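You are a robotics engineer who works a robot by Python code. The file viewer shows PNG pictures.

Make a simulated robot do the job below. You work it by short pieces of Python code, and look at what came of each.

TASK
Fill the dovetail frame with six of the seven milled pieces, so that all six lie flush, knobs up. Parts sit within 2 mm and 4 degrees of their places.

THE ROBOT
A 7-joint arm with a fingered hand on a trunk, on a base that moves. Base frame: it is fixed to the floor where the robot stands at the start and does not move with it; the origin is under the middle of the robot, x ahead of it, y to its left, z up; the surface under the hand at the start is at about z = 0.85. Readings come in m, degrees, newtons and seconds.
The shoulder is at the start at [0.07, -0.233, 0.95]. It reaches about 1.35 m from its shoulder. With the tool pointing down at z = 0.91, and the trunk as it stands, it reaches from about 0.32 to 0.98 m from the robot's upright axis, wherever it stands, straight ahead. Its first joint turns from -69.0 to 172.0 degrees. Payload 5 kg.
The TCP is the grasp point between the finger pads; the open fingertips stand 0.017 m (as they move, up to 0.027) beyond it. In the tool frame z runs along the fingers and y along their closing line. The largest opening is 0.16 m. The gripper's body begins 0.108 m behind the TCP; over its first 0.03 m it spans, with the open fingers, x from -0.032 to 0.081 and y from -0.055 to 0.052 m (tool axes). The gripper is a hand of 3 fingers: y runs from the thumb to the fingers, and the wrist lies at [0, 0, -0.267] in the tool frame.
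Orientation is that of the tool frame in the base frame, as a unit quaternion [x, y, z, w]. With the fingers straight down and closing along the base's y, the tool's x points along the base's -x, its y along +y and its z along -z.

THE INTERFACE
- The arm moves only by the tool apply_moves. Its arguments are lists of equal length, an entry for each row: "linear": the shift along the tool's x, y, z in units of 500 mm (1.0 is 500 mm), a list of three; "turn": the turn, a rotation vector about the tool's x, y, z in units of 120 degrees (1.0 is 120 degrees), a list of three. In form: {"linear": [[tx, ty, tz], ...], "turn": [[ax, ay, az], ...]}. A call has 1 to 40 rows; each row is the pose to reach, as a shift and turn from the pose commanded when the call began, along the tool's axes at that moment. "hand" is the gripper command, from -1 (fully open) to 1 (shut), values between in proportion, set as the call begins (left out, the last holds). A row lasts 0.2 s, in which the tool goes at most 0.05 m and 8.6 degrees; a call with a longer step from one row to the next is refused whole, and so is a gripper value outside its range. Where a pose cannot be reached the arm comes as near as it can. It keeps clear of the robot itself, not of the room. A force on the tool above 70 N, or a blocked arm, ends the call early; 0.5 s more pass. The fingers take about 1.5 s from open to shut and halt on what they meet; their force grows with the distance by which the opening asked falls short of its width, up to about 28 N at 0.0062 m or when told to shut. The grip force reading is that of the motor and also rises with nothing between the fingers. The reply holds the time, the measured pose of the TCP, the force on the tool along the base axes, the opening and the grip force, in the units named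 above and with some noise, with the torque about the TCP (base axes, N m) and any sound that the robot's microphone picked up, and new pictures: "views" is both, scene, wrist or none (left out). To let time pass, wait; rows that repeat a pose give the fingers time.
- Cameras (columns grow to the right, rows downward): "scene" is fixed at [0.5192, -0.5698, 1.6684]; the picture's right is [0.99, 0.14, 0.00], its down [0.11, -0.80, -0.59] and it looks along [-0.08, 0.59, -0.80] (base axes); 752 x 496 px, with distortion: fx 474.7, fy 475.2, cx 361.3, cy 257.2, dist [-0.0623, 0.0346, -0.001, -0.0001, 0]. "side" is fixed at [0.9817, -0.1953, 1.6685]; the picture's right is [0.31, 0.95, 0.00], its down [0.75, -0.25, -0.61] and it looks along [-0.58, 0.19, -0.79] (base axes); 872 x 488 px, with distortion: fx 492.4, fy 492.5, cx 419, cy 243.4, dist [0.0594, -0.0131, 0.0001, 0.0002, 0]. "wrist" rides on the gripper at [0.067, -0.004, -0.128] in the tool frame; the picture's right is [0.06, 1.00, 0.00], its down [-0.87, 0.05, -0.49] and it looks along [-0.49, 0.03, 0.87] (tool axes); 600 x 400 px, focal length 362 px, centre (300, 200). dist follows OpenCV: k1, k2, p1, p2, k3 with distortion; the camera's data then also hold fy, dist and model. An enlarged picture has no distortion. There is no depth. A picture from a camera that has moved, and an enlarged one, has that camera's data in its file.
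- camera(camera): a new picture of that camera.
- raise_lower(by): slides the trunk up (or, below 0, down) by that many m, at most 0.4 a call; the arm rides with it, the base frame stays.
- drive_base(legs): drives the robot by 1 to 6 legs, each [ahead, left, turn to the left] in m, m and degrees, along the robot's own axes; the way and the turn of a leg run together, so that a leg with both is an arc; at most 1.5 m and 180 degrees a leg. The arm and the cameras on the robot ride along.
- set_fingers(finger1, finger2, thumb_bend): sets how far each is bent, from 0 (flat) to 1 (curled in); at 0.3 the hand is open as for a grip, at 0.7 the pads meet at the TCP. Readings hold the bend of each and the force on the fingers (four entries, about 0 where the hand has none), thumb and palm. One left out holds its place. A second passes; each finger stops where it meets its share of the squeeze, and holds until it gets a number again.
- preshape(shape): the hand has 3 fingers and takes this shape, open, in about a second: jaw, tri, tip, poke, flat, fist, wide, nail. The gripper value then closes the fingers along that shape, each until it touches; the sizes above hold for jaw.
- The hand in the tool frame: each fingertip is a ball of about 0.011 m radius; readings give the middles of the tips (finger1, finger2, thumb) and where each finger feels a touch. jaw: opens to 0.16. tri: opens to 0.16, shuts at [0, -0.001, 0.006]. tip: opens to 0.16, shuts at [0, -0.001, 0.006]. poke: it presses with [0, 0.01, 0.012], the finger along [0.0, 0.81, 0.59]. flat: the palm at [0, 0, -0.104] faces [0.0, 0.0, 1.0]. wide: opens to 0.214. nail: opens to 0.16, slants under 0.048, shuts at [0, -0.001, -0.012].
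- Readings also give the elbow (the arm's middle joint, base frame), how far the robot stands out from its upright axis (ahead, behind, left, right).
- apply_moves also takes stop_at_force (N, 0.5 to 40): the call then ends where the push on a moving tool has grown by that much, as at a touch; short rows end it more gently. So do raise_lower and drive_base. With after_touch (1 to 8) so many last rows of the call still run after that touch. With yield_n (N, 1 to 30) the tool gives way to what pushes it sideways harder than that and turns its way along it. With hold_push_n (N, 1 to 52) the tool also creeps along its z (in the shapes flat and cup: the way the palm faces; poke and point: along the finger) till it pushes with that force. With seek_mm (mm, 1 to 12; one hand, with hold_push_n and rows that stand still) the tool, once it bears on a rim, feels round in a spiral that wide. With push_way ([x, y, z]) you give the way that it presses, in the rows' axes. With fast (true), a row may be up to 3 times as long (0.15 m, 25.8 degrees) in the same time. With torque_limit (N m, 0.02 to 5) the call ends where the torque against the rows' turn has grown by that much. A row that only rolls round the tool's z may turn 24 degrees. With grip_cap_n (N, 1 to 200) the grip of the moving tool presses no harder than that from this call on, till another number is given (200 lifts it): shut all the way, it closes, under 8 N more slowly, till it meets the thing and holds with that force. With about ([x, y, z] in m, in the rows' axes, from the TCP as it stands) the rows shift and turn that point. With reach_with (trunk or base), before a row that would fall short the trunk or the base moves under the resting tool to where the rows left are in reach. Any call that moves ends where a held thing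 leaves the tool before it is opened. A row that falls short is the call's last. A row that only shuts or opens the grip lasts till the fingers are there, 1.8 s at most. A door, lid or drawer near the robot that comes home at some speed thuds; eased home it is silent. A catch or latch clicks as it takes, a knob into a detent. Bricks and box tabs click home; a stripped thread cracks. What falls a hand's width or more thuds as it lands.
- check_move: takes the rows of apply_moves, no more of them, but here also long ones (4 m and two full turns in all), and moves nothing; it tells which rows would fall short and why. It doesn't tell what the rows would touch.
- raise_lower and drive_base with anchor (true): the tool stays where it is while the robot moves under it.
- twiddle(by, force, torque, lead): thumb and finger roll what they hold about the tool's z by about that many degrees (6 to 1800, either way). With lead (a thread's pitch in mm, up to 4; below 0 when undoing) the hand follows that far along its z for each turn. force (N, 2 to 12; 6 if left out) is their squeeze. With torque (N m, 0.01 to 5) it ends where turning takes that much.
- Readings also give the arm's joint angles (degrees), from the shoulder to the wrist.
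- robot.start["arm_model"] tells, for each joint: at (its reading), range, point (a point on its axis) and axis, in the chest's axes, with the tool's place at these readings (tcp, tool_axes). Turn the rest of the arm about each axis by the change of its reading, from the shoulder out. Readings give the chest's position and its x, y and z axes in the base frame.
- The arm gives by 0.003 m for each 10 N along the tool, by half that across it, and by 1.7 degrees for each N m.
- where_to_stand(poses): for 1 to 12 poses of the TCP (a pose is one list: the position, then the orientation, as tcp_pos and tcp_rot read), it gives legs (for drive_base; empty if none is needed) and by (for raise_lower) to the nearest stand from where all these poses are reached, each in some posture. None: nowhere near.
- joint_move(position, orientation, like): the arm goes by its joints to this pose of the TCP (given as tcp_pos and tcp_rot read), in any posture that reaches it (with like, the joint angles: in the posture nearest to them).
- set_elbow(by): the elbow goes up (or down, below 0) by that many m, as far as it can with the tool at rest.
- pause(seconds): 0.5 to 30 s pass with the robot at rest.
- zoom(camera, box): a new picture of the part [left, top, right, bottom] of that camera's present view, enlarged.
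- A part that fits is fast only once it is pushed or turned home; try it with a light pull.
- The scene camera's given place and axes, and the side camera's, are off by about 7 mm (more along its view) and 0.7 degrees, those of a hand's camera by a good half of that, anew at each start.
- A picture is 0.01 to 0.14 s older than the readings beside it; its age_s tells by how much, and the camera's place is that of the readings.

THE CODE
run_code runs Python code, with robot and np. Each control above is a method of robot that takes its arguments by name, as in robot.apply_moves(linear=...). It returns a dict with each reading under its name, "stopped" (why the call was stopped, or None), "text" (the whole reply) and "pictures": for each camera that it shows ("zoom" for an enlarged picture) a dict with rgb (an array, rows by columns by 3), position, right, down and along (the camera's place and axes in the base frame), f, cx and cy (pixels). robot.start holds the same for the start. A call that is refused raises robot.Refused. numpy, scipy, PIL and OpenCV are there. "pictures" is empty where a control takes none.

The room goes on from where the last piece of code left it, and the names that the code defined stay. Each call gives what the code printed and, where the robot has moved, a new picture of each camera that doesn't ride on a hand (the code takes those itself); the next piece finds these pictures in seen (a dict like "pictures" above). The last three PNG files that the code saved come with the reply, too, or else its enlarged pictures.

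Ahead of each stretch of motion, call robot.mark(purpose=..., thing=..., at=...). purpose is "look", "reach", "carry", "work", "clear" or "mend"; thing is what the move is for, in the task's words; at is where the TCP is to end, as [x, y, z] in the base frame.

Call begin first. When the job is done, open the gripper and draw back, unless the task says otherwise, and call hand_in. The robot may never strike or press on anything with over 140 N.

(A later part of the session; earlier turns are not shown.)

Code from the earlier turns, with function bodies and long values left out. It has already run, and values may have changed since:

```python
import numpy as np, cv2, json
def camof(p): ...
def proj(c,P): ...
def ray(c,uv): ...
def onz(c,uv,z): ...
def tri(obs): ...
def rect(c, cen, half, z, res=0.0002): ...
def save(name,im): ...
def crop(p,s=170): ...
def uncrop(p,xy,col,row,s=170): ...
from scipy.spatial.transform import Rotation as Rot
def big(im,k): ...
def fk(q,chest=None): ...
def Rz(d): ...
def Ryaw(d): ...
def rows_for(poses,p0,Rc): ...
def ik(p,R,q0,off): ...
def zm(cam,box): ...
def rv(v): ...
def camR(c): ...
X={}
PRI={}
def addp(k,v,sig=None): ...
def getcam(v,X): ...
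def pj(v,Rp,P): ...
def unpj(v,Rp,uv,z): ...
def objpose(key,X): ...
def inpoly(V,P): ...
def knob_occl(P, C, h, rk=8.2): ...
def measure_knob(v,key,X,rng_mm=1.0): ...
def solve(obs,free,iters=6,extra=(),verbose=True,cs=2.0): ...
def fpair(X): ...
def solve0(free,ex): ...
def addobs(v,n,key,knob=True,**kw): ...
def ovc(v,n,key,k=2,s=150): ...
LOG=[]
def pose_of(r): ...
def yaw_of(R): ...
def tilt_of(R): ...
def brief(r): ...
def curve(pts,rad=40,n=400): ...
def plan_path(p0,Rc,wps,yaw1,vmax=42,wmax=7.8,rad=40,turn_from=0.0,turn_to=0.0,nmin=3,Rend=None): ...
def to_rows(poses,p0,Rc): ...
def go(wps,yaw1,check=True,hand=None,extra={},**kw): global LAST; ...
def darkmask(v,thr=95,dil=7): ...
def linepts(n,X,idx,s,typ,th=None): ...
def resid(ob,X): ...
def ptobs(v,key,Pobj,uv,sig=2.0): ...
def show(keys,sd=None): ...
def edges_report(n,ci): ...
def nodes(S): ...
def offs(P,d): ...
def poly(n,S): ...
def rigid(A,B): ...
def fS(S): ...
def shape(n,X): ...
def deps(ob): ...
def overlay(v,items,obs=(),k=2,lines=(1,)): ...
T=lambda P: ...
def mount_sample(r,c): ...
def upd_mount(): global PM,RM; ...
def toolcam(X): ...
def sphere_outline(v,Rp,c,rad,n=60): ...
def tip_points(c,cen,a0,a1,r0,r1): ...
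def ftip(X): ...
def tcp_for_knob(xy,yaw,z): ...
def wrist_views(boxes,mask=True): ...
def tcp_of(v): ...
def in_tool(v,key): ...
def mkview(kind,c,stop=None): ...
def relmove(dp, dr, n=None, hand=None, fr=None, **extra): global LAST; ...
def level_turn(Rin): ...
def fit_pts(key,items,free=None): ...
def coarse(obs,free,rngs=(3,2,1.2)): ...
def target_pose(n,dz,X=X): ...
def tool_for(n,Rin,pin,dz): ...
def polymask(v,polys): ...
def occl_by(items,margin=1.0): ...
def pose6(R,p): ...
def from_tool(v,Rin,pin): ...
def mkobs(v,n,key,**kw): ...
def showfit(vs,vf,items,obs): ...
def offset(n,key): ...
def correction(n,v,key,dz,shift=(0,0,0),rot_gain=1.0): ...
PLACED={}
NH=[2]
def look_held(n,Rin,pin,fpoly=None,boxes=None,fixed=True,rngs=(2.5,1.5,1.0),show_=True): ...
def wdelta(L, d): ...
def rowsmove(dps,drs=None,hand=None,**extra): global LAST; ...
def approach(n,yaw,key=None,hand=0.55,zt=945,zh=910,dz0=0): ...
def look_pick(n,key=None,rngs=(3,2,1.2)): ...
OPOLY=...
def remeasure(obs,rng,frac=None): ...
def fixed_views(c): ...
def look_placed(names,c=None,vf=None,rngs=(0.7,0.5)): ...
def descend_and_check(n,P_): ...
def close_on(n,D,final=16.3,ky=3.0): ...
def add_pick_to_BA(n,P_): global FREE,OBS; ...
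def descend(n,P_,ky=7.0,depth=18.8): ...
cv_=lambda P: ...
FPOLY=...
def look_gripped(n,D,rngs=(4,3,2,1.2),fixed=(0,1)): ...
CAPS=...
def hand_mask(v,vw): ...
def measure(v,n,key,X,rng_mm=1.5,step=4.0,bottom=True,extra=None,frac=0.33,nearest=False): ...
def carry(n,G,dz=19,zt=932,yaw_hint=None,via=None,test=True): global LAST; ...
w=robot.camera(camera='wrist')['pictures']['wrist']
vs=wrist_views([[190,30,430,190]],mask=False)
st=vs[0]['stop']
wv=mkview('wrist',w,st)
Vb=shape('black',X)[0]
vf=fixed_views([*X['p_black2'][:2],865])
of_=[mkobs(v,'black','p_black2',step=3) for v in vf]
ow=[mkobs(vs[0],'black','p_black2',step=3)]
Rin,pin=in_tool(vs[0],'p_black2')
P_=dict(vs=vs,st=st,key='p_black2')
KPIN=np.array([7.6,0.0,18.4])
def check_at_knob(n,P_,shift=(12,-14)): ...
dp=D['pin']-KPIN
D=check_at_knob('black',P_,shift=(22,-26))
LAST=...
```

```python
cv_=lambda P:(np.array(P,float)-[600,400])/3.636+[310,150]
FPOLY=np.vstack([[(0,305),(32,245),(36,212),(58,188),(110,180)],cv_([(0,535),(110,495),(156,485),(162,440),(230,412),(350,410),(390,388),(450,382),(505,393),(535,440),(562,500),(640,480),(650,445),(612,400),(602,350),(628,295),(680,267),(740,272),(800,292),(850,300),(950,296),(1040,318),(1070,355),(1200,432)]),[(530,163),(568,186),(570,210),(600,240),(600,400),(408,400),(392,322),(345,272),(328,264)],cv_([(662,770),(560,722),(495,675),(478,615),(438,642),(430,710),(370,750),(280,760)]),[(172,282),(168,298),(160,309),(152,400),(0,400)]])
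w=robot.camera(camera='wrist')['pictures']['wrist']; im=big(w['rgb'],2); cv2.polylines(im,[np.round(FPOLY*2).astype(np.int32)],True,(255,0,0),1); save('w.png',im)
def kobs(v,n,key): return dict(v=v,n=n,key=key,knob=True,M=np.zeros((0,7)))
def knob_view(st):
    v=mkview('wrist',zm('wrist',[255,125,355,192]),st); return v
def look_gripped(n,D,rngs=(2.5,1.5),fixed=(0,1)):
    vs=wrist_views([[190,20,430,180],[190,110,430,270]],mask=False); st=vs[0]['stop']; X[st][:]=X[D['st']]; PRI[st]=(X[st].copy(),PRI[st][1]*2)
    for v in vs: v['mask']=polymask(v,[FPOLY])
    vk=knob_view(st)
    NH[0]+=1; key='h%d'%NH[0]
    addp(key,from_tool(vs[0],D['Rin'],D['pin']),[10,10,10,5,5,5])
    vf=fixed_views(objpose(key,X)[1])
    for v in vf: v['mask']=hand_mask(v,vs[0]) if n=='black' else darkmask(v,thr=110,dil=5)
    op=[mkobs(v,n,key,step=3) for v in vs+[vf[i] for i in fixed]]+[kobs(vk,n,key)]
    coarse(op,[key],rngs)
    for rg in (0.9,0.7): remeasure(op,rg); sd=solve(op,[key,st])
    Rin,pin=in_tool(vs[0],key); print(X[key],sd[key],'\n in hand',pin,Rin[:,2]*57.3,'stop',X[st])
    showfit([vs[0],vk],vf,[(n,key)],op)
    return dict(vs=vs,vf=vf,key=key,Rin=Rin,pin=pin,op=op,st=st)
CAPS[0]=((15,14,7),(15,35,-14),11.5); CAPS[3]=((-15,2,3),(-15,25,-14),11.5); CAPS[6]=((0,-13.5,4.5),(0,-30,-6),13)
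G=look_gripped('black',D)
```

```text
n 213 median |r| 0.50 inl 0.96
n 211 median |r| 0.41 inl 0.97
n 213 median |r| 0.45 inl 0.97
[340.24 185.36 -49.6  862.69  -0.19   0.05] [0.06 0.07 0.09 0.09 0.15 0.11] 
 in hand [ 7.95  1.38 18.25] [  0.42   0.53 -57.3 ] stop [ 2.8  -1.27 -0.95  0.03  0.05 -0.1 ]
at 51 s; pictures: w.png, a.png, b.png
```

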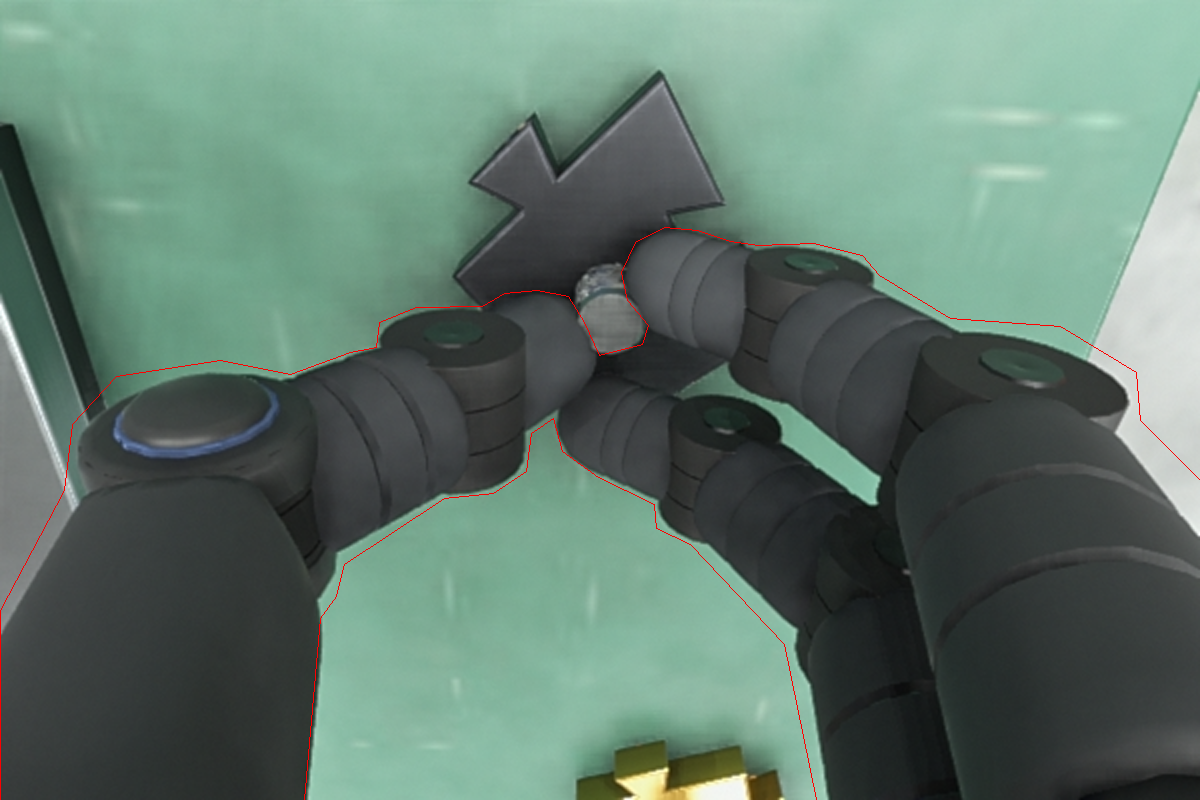

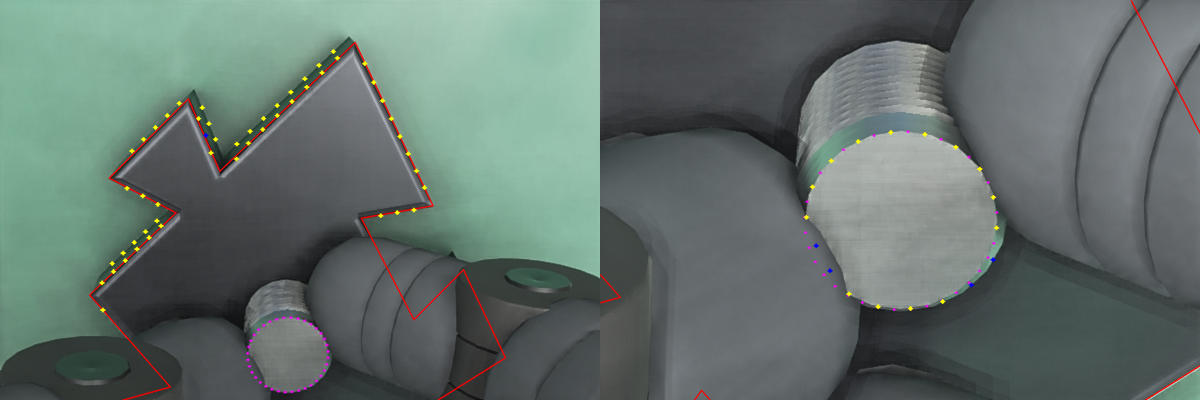

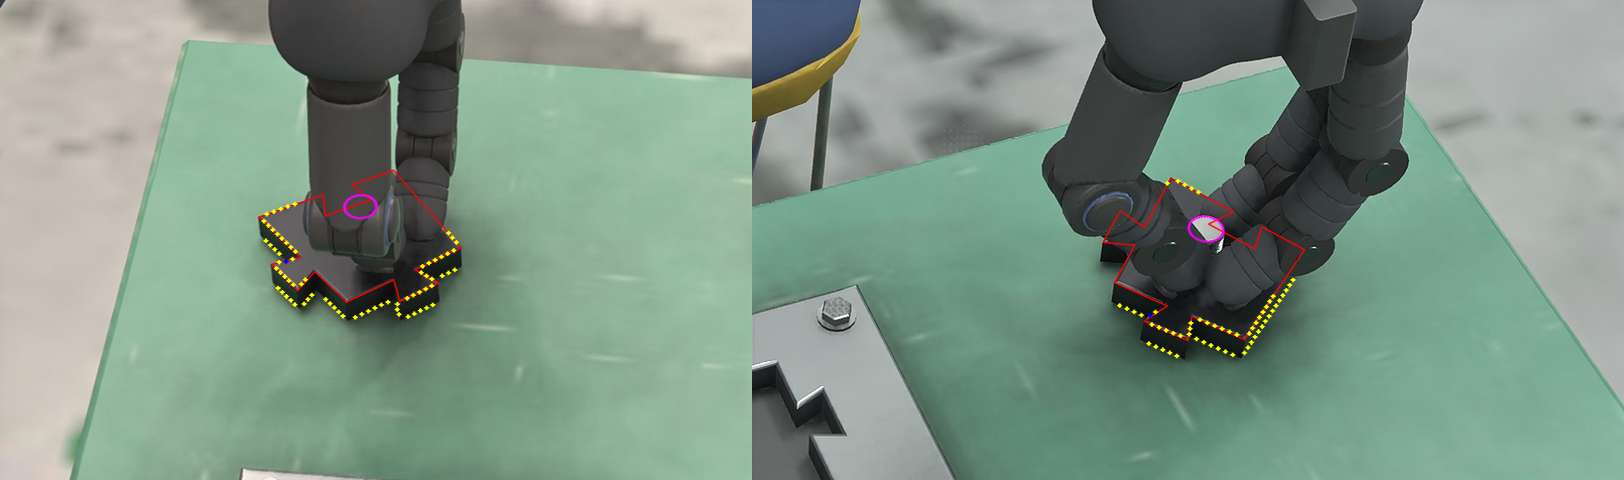

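```python
robot.mark(purpose='carry',thing='black piece',at=(tool_for('black',G['Rin'],G['pin'],0)[1]/1000).tolist())
rowsmove([[0,0,-2],[0,0,-5],[0,0,-8],[0,0,-8],[0,0,-8]])
G0=G; G=look_gripped('black',G)
print(Rot.from_matrix(G['Rin']@G0['Rin'].T).as_rotvec(degrees=True),G['pin']-G0['pin'])
```

```text
t 51.7 p [347.8 183.4 889.5] yaw 0.57 tilt [0.11 0.23] F [0.2, 0.8, -2.7] T [0.02, -0.03, 0.01] w 0.002 gf 13.8 stopped None
   tips [[14.7, 14.0, 7.0], [-15.2, 2.1, 3.0], [0.6, -12.4, 3.1]] ff [10.6, 0.0, 0.1, 0.0, 11.8, 0.0] q [136.0, 5.0, -99.7, 113.9, -63.7, 39.1, 113.2]
    {'mean force': [0.26, -0.01, -3.36], 'touch': [[0.0113, 0.0077, 0.0067], None, [0.0031, -0.0047, 0.0061]], "joints allow a turn about the tool's z of": [60.0, -300.0]}
n 181 median |r| 0.77 inl 0.87
n 201 median |r| 0.57 inl 0.94
n 206 median |r| 0.62 inl 0.96
[341.17 184.42 -48.22 869.85  -2.9   -1.27] [0.07 0.09 0.1  0.11 0.15 0.11] 
 in hand [ 7.72  1.22 18.38] [  1.76   3.05 -57.19] stop [ 2.03 -0.68 -0.74 -0.13  0.25 -0.12]
[ 2.55 -1.3  -1.43] [-0.23 -0.16  0.14]
at 52 s; pictures: scene, side, a.png, b.png
```

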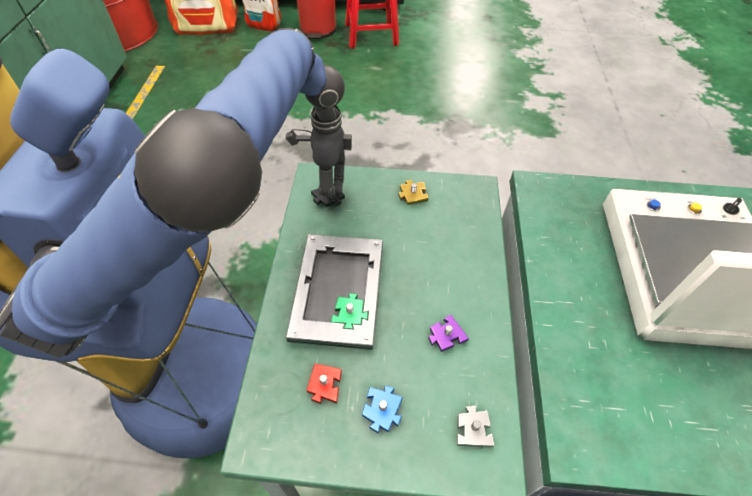

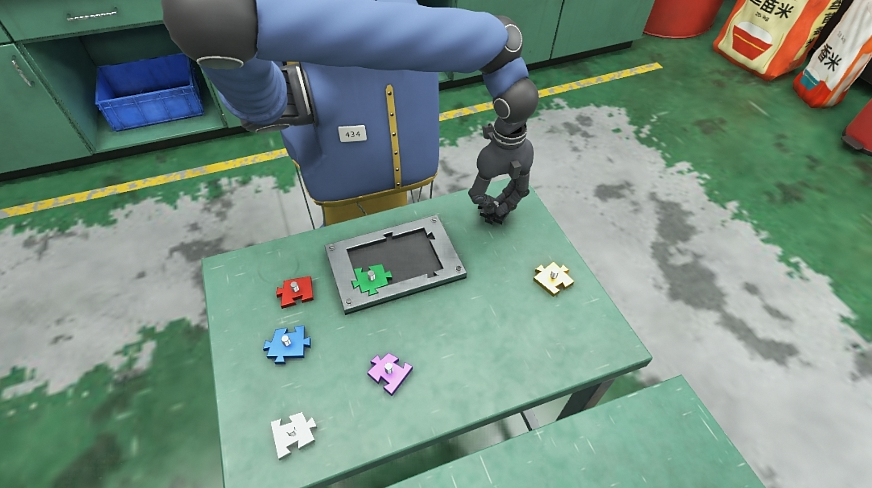

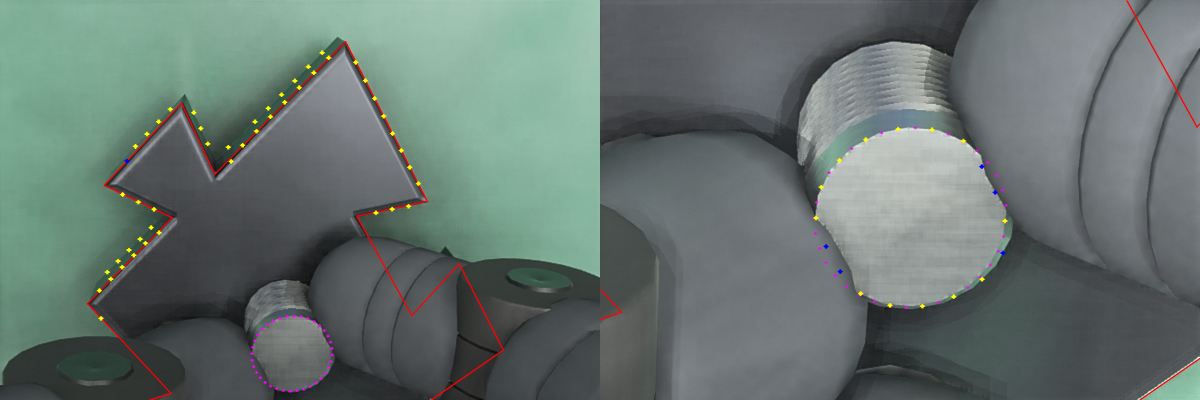

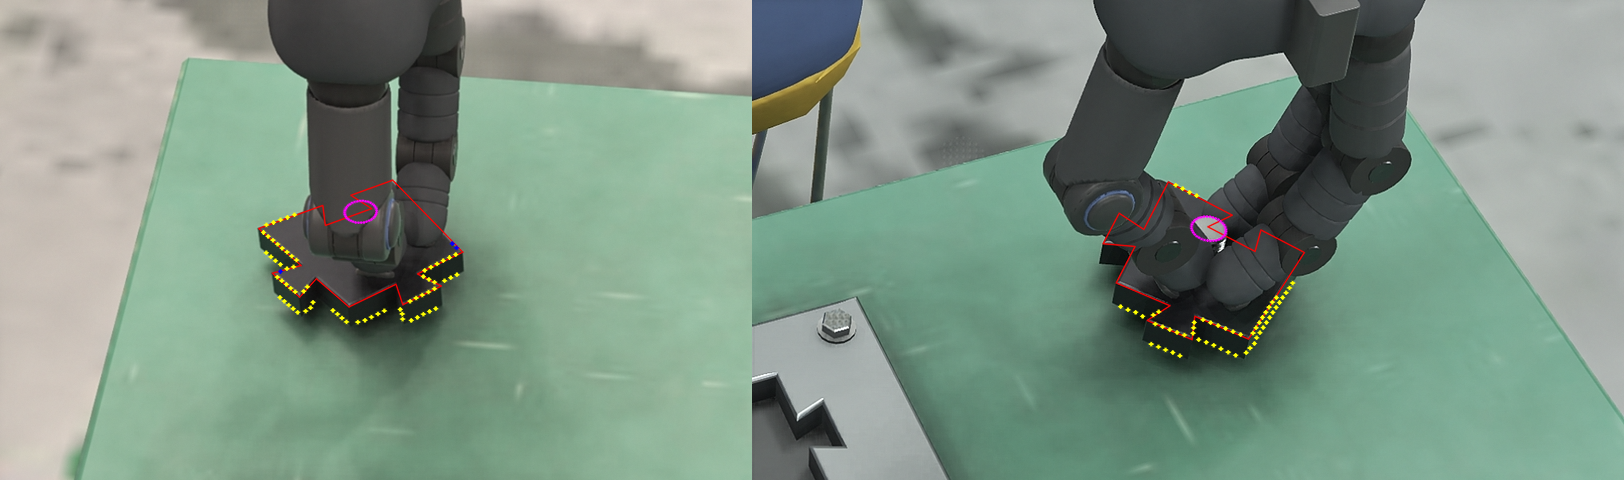

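```python
LAST=robot.pause(seconds=0.7); brief(LAST)
G0=G; G=look_gripped('black',G)
print(Rot.from_matrix(G['Rin']@G0['Rin'].T).as_rotvec(degrees=True),G['pin']-G0['pin'])
```

```text
t 52.4 p [347.8 183.3 889.3] yaw 0.57 tilt [0.11 0.23] F [0.6, 0.2, -3.1] T [0.0, -0.03, 0.0] w 0.002 gf 14.3 stopped None
   tips [[14.7, 14.0, 7.0], [-15.2, 2.1, 3.0], [0.6, -12.4, 3.1]] ff [10.6, 0.1, 0.0, 0.0, 11.9, 0.0] q [136.0, 5.0, -99.7, 113.9, -63.7, 39.1, 113.2]
    {'mean force': [0.02, 0.01, -3.0], 'touch': [[0.0115, 0.0078, 0.0066], None, [0.0033, -0.0056, 0.0063]]}
n 205 median |r| 0.69 inl 0.94
n 205 median |r| 0.59 inl 0.94
n 206 median |r| 0.61 inl 0.96
[341.03 184.3  -48.2  869.87  -3.05  -1.21] [0.07 0.09 0.11 0.11 0.15 0.11] 
 in hand [ 7.71  1.21 18.42] [  1.76   3.09 -57.19] stop [ 1.91 -0.58 -0.48 -0.22  0.3  -0.1 ]
[ 0.04  0.01 -0.01] [-0.01 -0.01  0.04]
at 52 s; pictures: scene, side, a.png, b.png
```

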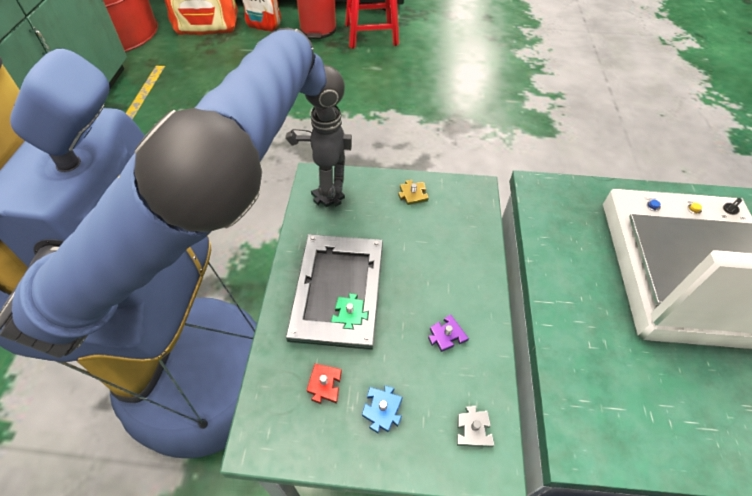

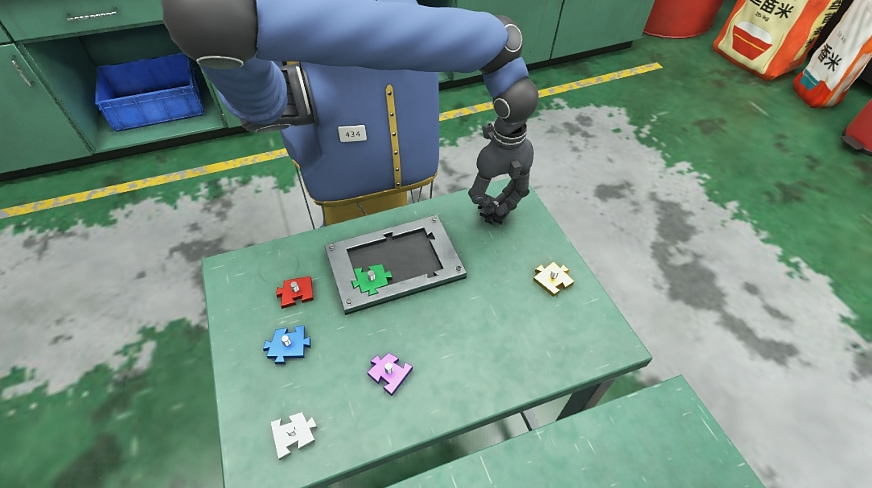

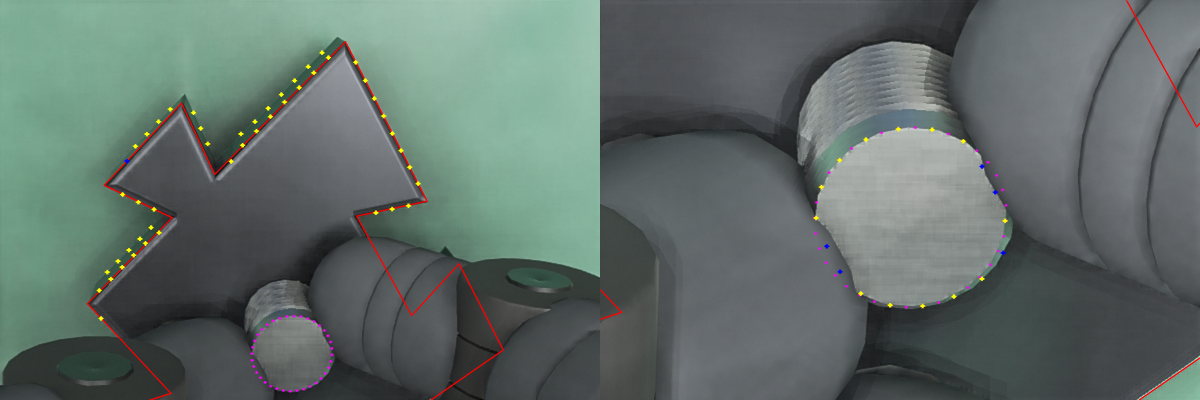

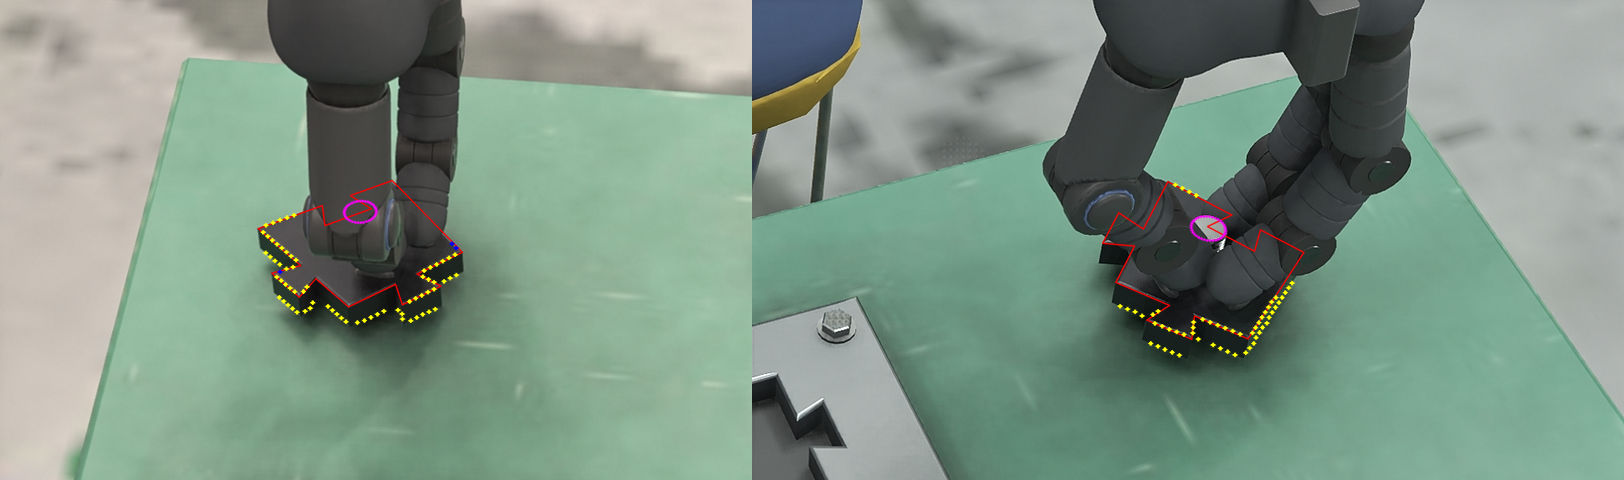

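```python
def carry(n,G,dz=18.5,zt=926,yaw_hint=None,via=None,pre=False):
    global LAST
    Rt,pt=tool_for(n,G['Rin'],G['pin'],dz); y1=yaw_of(Rt)
    if yaw_hint is not None: y1+=360*round((yaw_hint-y1)/360)
    print(pt,y1,tilt_of(Rt))
    robot.mark(purpose='carry',thing=n+' piece',at=((pt-[0,0,dz])/1000).tolist())
    p0,Rc=pose_of(LAST); pr=[(p0+[0,0,2],Rc),(p0+[0,0,7],Rc)] if pre else []; p1=pr[-1][0] if pr else p0
    poses=pr+plan_path(p1,Rc,[np.r_[p0[:2],zt]]+(via or [])+[np.r_[pt[:2],zt],pt],y1,Rend=Rt,rad=30,vmax=24,wmax=7.0,turn_from=10,turn_to=12)
    poses.append(poses[-1])
    lin,tr=to_rows(poses,p0,Rc); c=robot.check_move(linear=lin,turn=tr)['text']
    if not c.startswith('every row'): raise RuntimeError(c)
    LAST=robot.apply_moves(linear=lin,turn=tr); LOG.append(LAST); print('rows',len(lin)); brief(LAST)
    ff=LAST['finger forces']; return not LAST['stopped'] and min(ff[0],ff[4])>4
def look_held(n,G,boxes=None,fixed=(0,1),rngs=(1.5,1.0),show_=True,keep=False,inside=False):
    Rin,pin=G['Rin'],G['pin']
    vs=wrist_views(boxes or [[190,10,430,170],[0,0,270,180],[330,0,600,180],[160,210,445,400]],mask=False); st=vs[0]['stop']
    for v in vs: v['mask']=polymask(v,[FPOLY])
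    vk=knob_view(st)
    NH[0]+=1; key='h%d'%NH[0]
    addp(key,from_tool(vs[0],Rin,pin),[10,10,10,5,5,5])
    oc=occl_by([(n,key)]+list(PLACED.items()))
    of=[mkobs(v,m,'p_frame',extra=oc,step=s_,bottom=(m=='frame')) for v in vs for m,s_ in (('frame',4),('outer',7))]
    coarse(of,[st],(3,2,1.2)); X[key]=from_tool(vs[0],Rin,pin)
    remeasure(of,0.9); solve(of,[st],verbose=False)
    X[key]=from_tool(vs[0],Rin,pin); PRI[key]=(X[key].copy(),np.array([10,10,10,5,5,5.]))
    print('offset by held pose',*offset(n,key))
    vf=fixed_views(objpose(key,X)[1])
    for v in vf: v['mask']=hand_mask(v,vs[0])|(darkmask(v,thr=100,dil=5) if n!='black' else False)
    op=[mkobs(v,n,key,step=3,bottom=not inside) for v in vs[:1]+[vf[i] for i in fixed]]+[kobs(vk,n,key)]
    if not keep:
        if rngs: coarse(op,[key],rngs)
        for rg in (0.8,0.6): remeasure(of+op,rg); sd=solve(of+op,[key,st],verbose=rg<0.7)
        Rn,pn=in_tool(vs[0],key)
        print('offset',*offset(n,key),'sd',sd[key],'\n in hand',pn,Rn[:,2]*57.3,'moved',pn-pin,Rot.from_matrix(Rn@Rin.T).as_rotvec(degrees=True),'stop',X[st])
        Rin,pin=Rn,pn
    else: remeasure(op,0.6)
    if show_: showfit(vs[:3]+[vs[3]],vf,[(n,key),('frame','p_frame'),('outer','p_frame')]+list(PLACED.items()),of+op)
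    return dict(vs=vs,vk=vk,vf=vf,key=key,Rin=Rin,pin=pin,of=of,op=op,st=st)
ok=carry('black',G)
if ok: L=look_held('black',G)
```

```text
[437.98  -2.52 906.86] 50.17654314593706 [0.63 3.5 ]
rows 14
t 55.5 p [437.6  -2.6 906.9] yaw 49.85 tilt [0.82 3.41] F [0.7, 0.6, -2.8] T [0.0, 0.0, -0.02] w 0.0019 gf 13.8 stopped None
   tips [[14.7, 14.0, 7.0], [-15.2, 2.1, 3.0], [0.5, -13.4, 3.1]] ff [10.5, 0.0, 0.0, 0.1, 11.5, 0.0] q [141.9, 20.0, -115.8, 115.2, -62.0, 44.3, 44.3]
    {'touch': [[0.0108, 0.0067, 0.0075], None, [0.0039, -0.0044, 0.0056]], "joints allow a turn about the tool's z of": [130.0, -230.0]}
n 109 median |r| 1.05 inl 0.94
offset by held pose [ 1.   -0.18 18.43] [ 0.12  0.08 -0.22]
n 169 median |r| 0.73 inl 0.93
n 278 median |r| 0.56 inl 0.96
offset [ 1.53 -0.31 17.19] [-0.21  0.54 -0.32] sd [0.03 0.04 0.06 0.07 0.08 0.11] 
 in hand [ 7.53  0.82 19.38] [  1.22   3.15 -57.2 ] moved [-0.18 -0.39  0.96] [0.06 0.53 0.18] stop [ 1.31 -0.7   0.08  0.05  0.21  0.12]
at 56 s; pictures: scene, side, a.png, b.png
```

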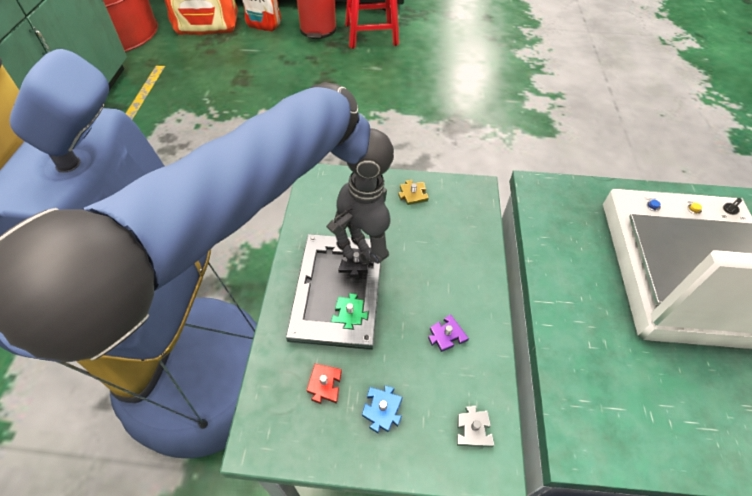

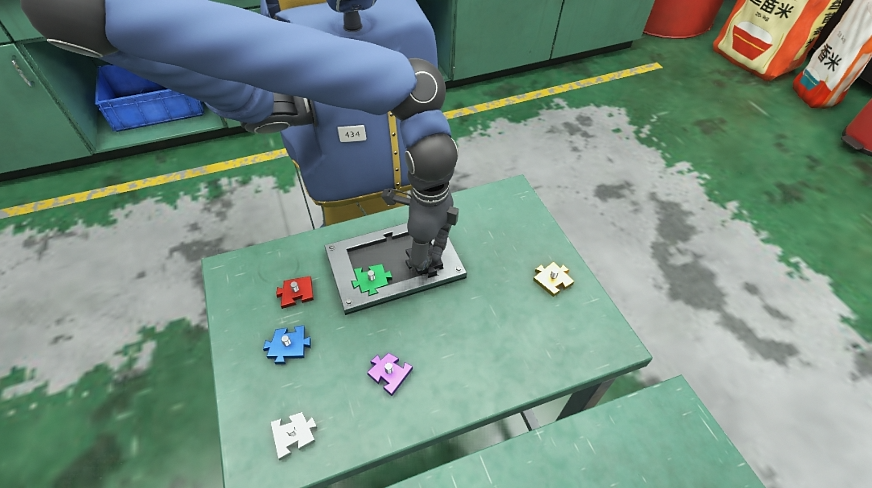

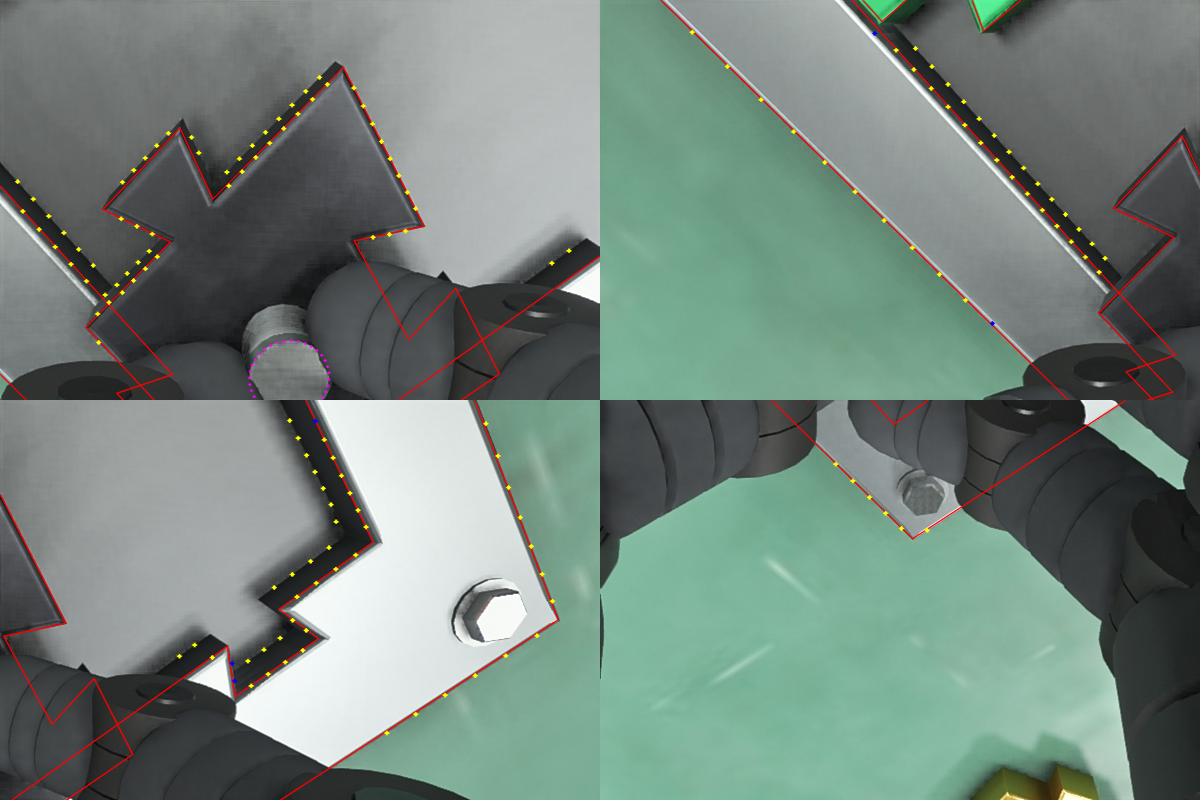

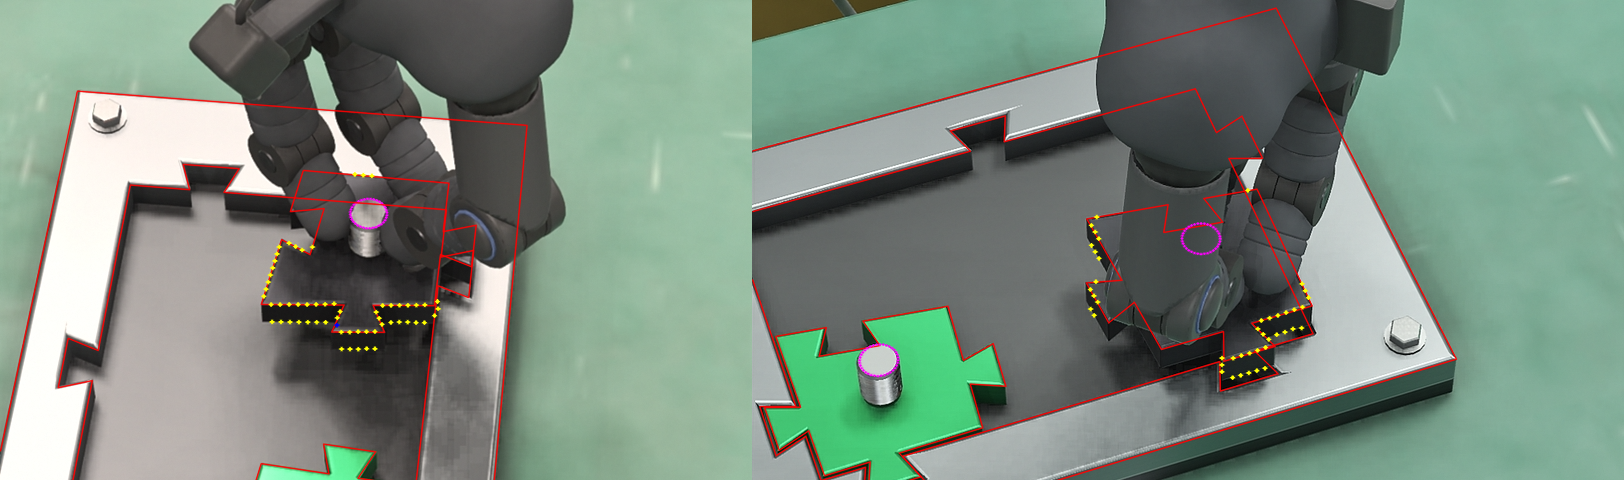

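```python
vk0=G['op'][-1]['v']; vk1=L['vk']
def circ(ob):
    M=ob['M']; e=np.abs(resid(ob,X))<3; el=cv2.fitEllipse(M[e,3:5].astype(np.float32)); return np.round(el[0],1),np.round(el[1],1)
print(circ(G['op'][-1]),circ(L['op'][-1]))
a=vk0['cam']['rgb'].astype(float).mean(2); b=vk1['cam']['rgb'].astype(float).mean(2)
save('a.png',np.hstack([vk0['cam']['rgb'],vk1['cam']['rgb']]))
save('b.png',big(np.stack([a,b,b],-1).astype(np.uint8),2))
```

```text
(array([310.9, 217. ]), array([179.1, 190.2])) (array([303.3, 215.4]), array([176.6, 190.5]))
at 56 s; pictures: a.png, b.png
```

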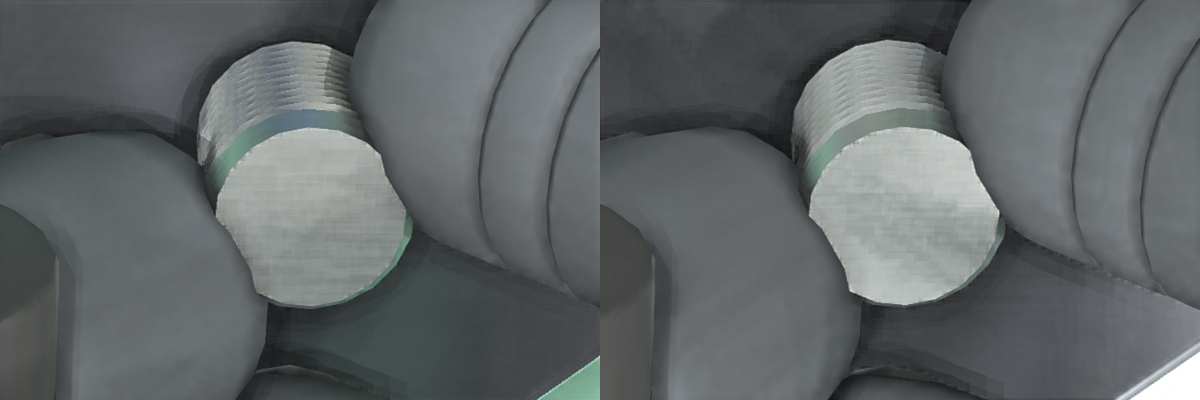

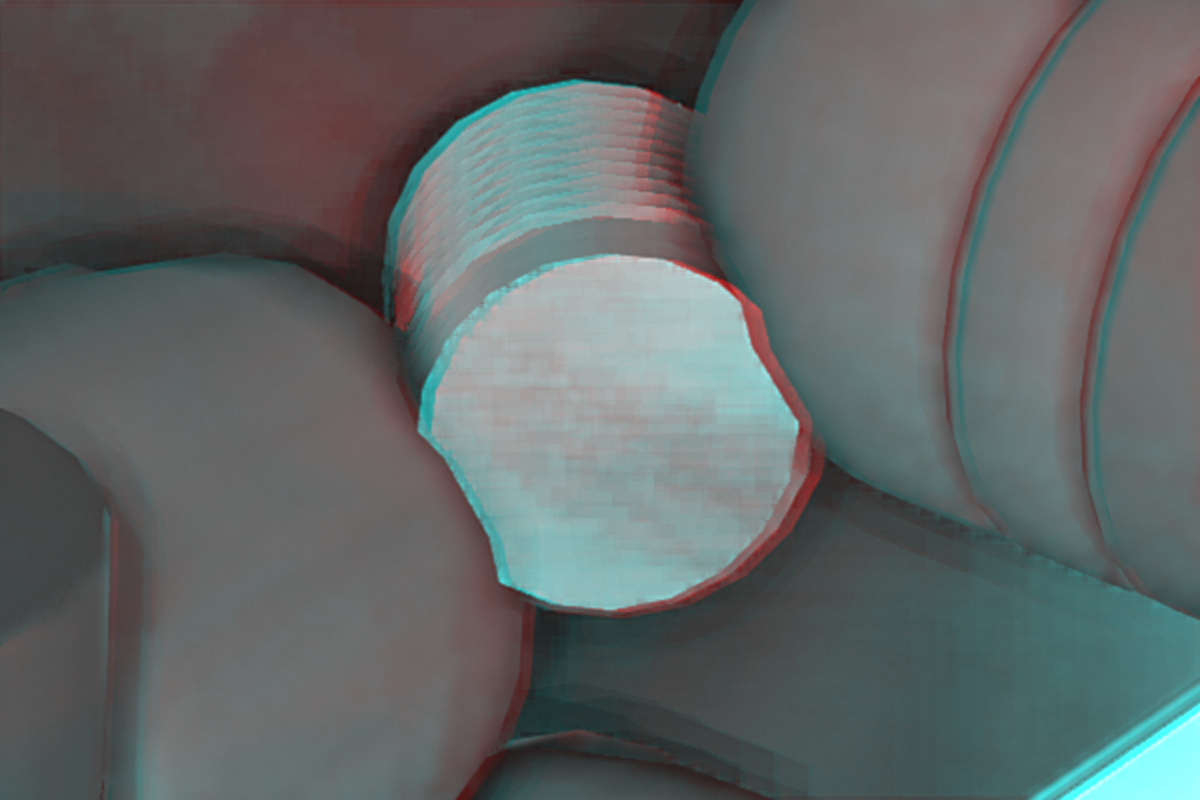

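```python
def nudge(L,d,dyaw=0.0,drxy=(0,0),rows=(0.6,1,1,1),**kw):
    # shift of the piece's middle in the frame's axes, turn about it
    dr=wdelta(L,[drxy[0],drxy[1],dyaw]); dp=wdelta(L,d)+L['pin']-rv(dr)@L['pin']
    return rowsmove([dp*f for f in rows],[dr*f for f in rows],**kw)
nudge(L,[-1.45,0.38,-4.0],0.28)
L=look_held('black',L)
```

```text
t 56.4 p [436.5  -3.7 903.7] yaw 50.36 tilt [0.86 3.57] F [0.6, -0.3, -2.5] T [0.04, -0.01, 0.04] w 0.0019 gf 13.3 stopped None
   tips [[14.7, 14.0, 7.0], [-15.2, 2.1, 3.0], [0.5, -13.4, 3.1]] ff [10.5, 0.1, 0.0, 0.1, 11.6, 0.0] q [141.7, 20.2, -115.7, 115.7, -61.8, 44.0, 44.2]
    {'mean force': [-0.68, -0.02, -2.99], 'touch': [[0.0113, 0.0072, 0.0068], None, [0.0036, -0.0049, 0.0052]], "joints allow a turn about the tool's z of": [130.0, -230.0]}
n 102 median |r| 1.01 inl 0.95
offset by held pose [-0.81 -0.5  14.39] [-0.26  0.41  0.13]
n 169 median |r| 0.62 inl 0.95
n 279 median |r| 0.52 inl 0.97
offset [-0.79 -0.59 14.17] [-0.18  0.57  0.2 ] sd [0.03 0.04 0.06 0.07 0.08 0.11] 
 in hand [ 7.52  0.85 19.54] [  1.08   3.08 -57.21] moved [-0.02  0.03  0.16] [-0.07  0.14 -0.04] stop [ 0.33  0.7   0.52  0.09  0.06 -0.06]
at 56 s; pictures: scene, side, a.png, b.png
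```

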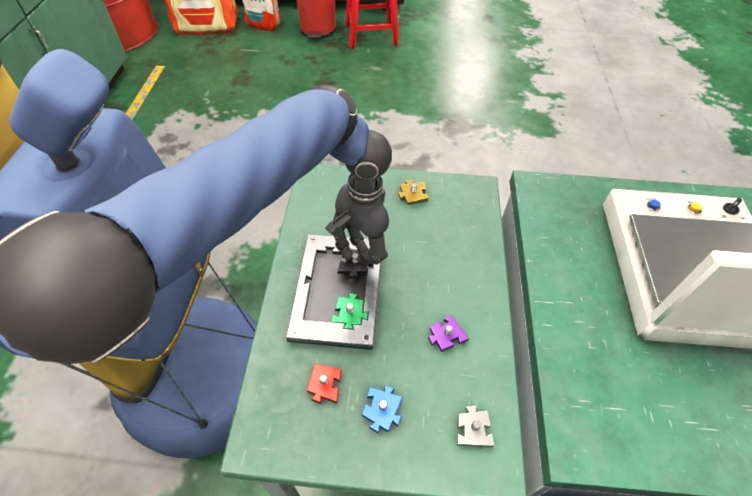

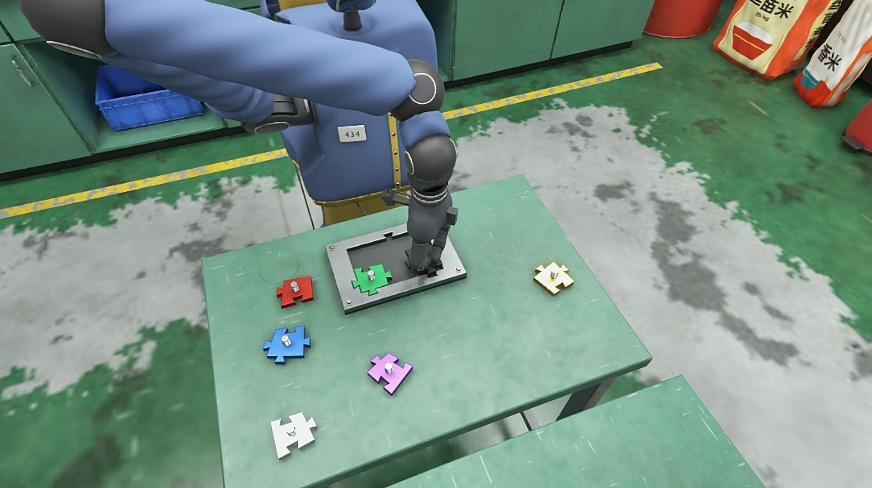

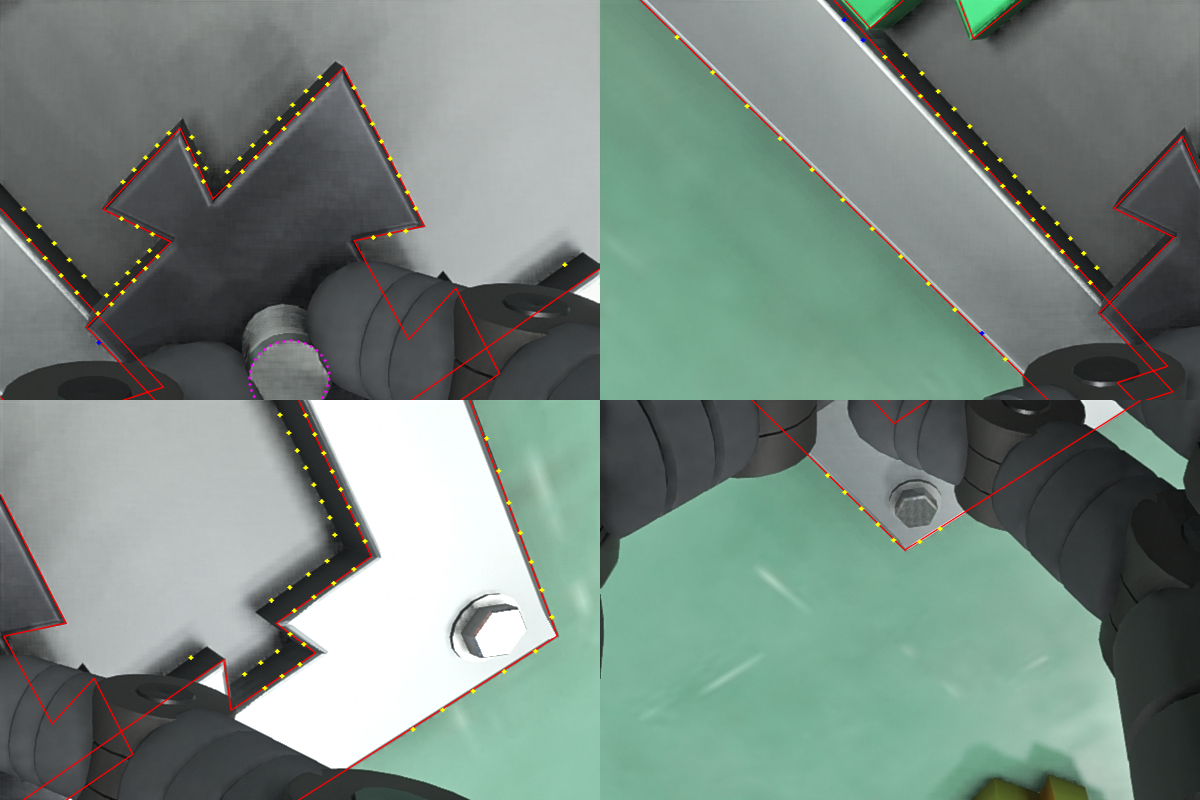

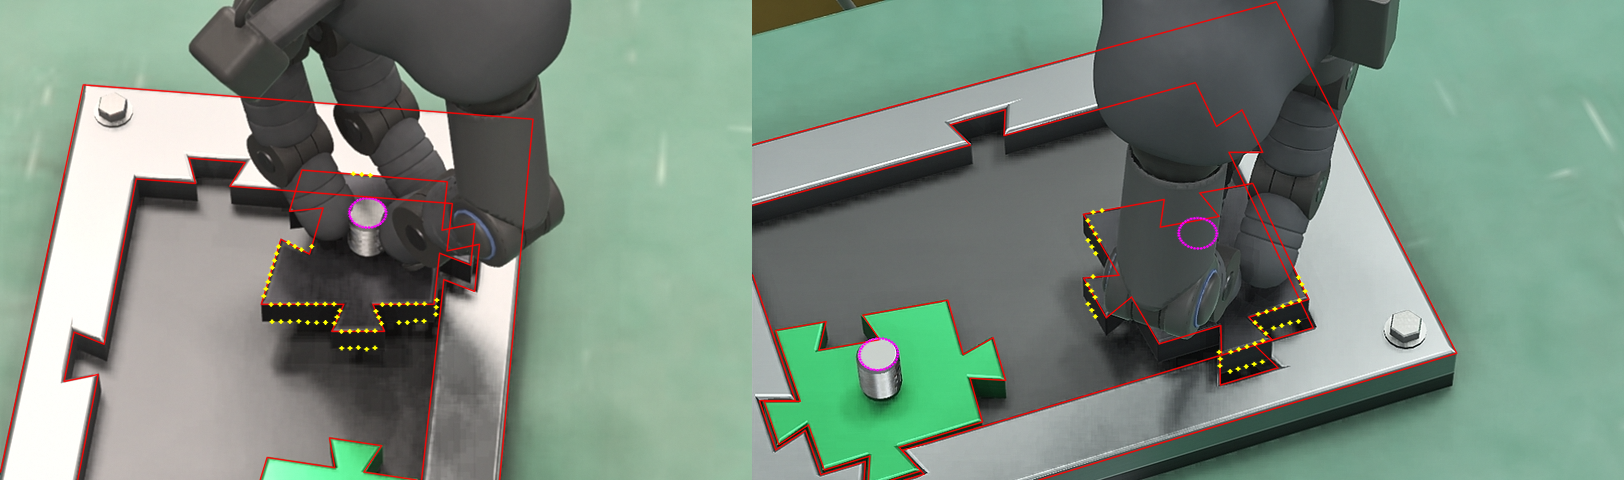

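```python
nudge(L,[0.7,0.5,-1.0],0,rows=(1,1,1))
L=look_held('black',L,show_=False)
```

```text
t 57.1 p [438.   -1.7 900.6] yaw 50.36 tilt [0.86 3.57] F [0.2, 0.4, -3.1] T [0.02, -0.05, -0.04] w 0.0019 gf 14.1 stopped None
   tips [[14.7, 14.0, 7.0], [-15.2, 2.1, 3.0], [0.5, -13.4, 3.1]] ff [10.5, 0.1, 0.1, 0.1, 11.4, 0.0] q [141.5, 20.1, -115.7, 115.6, -61.8, 43.8, 44.3]
    {'mean force': [0.2, -0.19, -2.41], 'touch': [[0.0113, 0.0076, 0.007], None, [0.0035, -0.0054, 0.0051]], "joints allow a turn about the tool's z of": [130.0, -230.0]}
n 102 median |r| 1.00 inl 0.94
offset by held pose [-0.09  0.49 12.1 ] [-0.3   0.58  0.16]
n 169 median |r| 0.70 inl 0.93
n 276 median |r| 0.50 inl 0.97
offset [ 0.04  0.37 11.89] [-0.21  0.66  0.2 ] sd [0.03 0.04 0.06 0.07 0.08 0.11] 
 in hand [ 7.51  0.85 19.6 ] [  1.04   3.12 -57.21] moved [-0.01 -0.    0.05] [0.04 0.04 0.01] stop [-0.34 -0.45  0.67  0.09  0.15  0.17]
at 57 s; pictures: scene, side, 273_zoom.png, 274_zoom.png, 275_zoom.png
```

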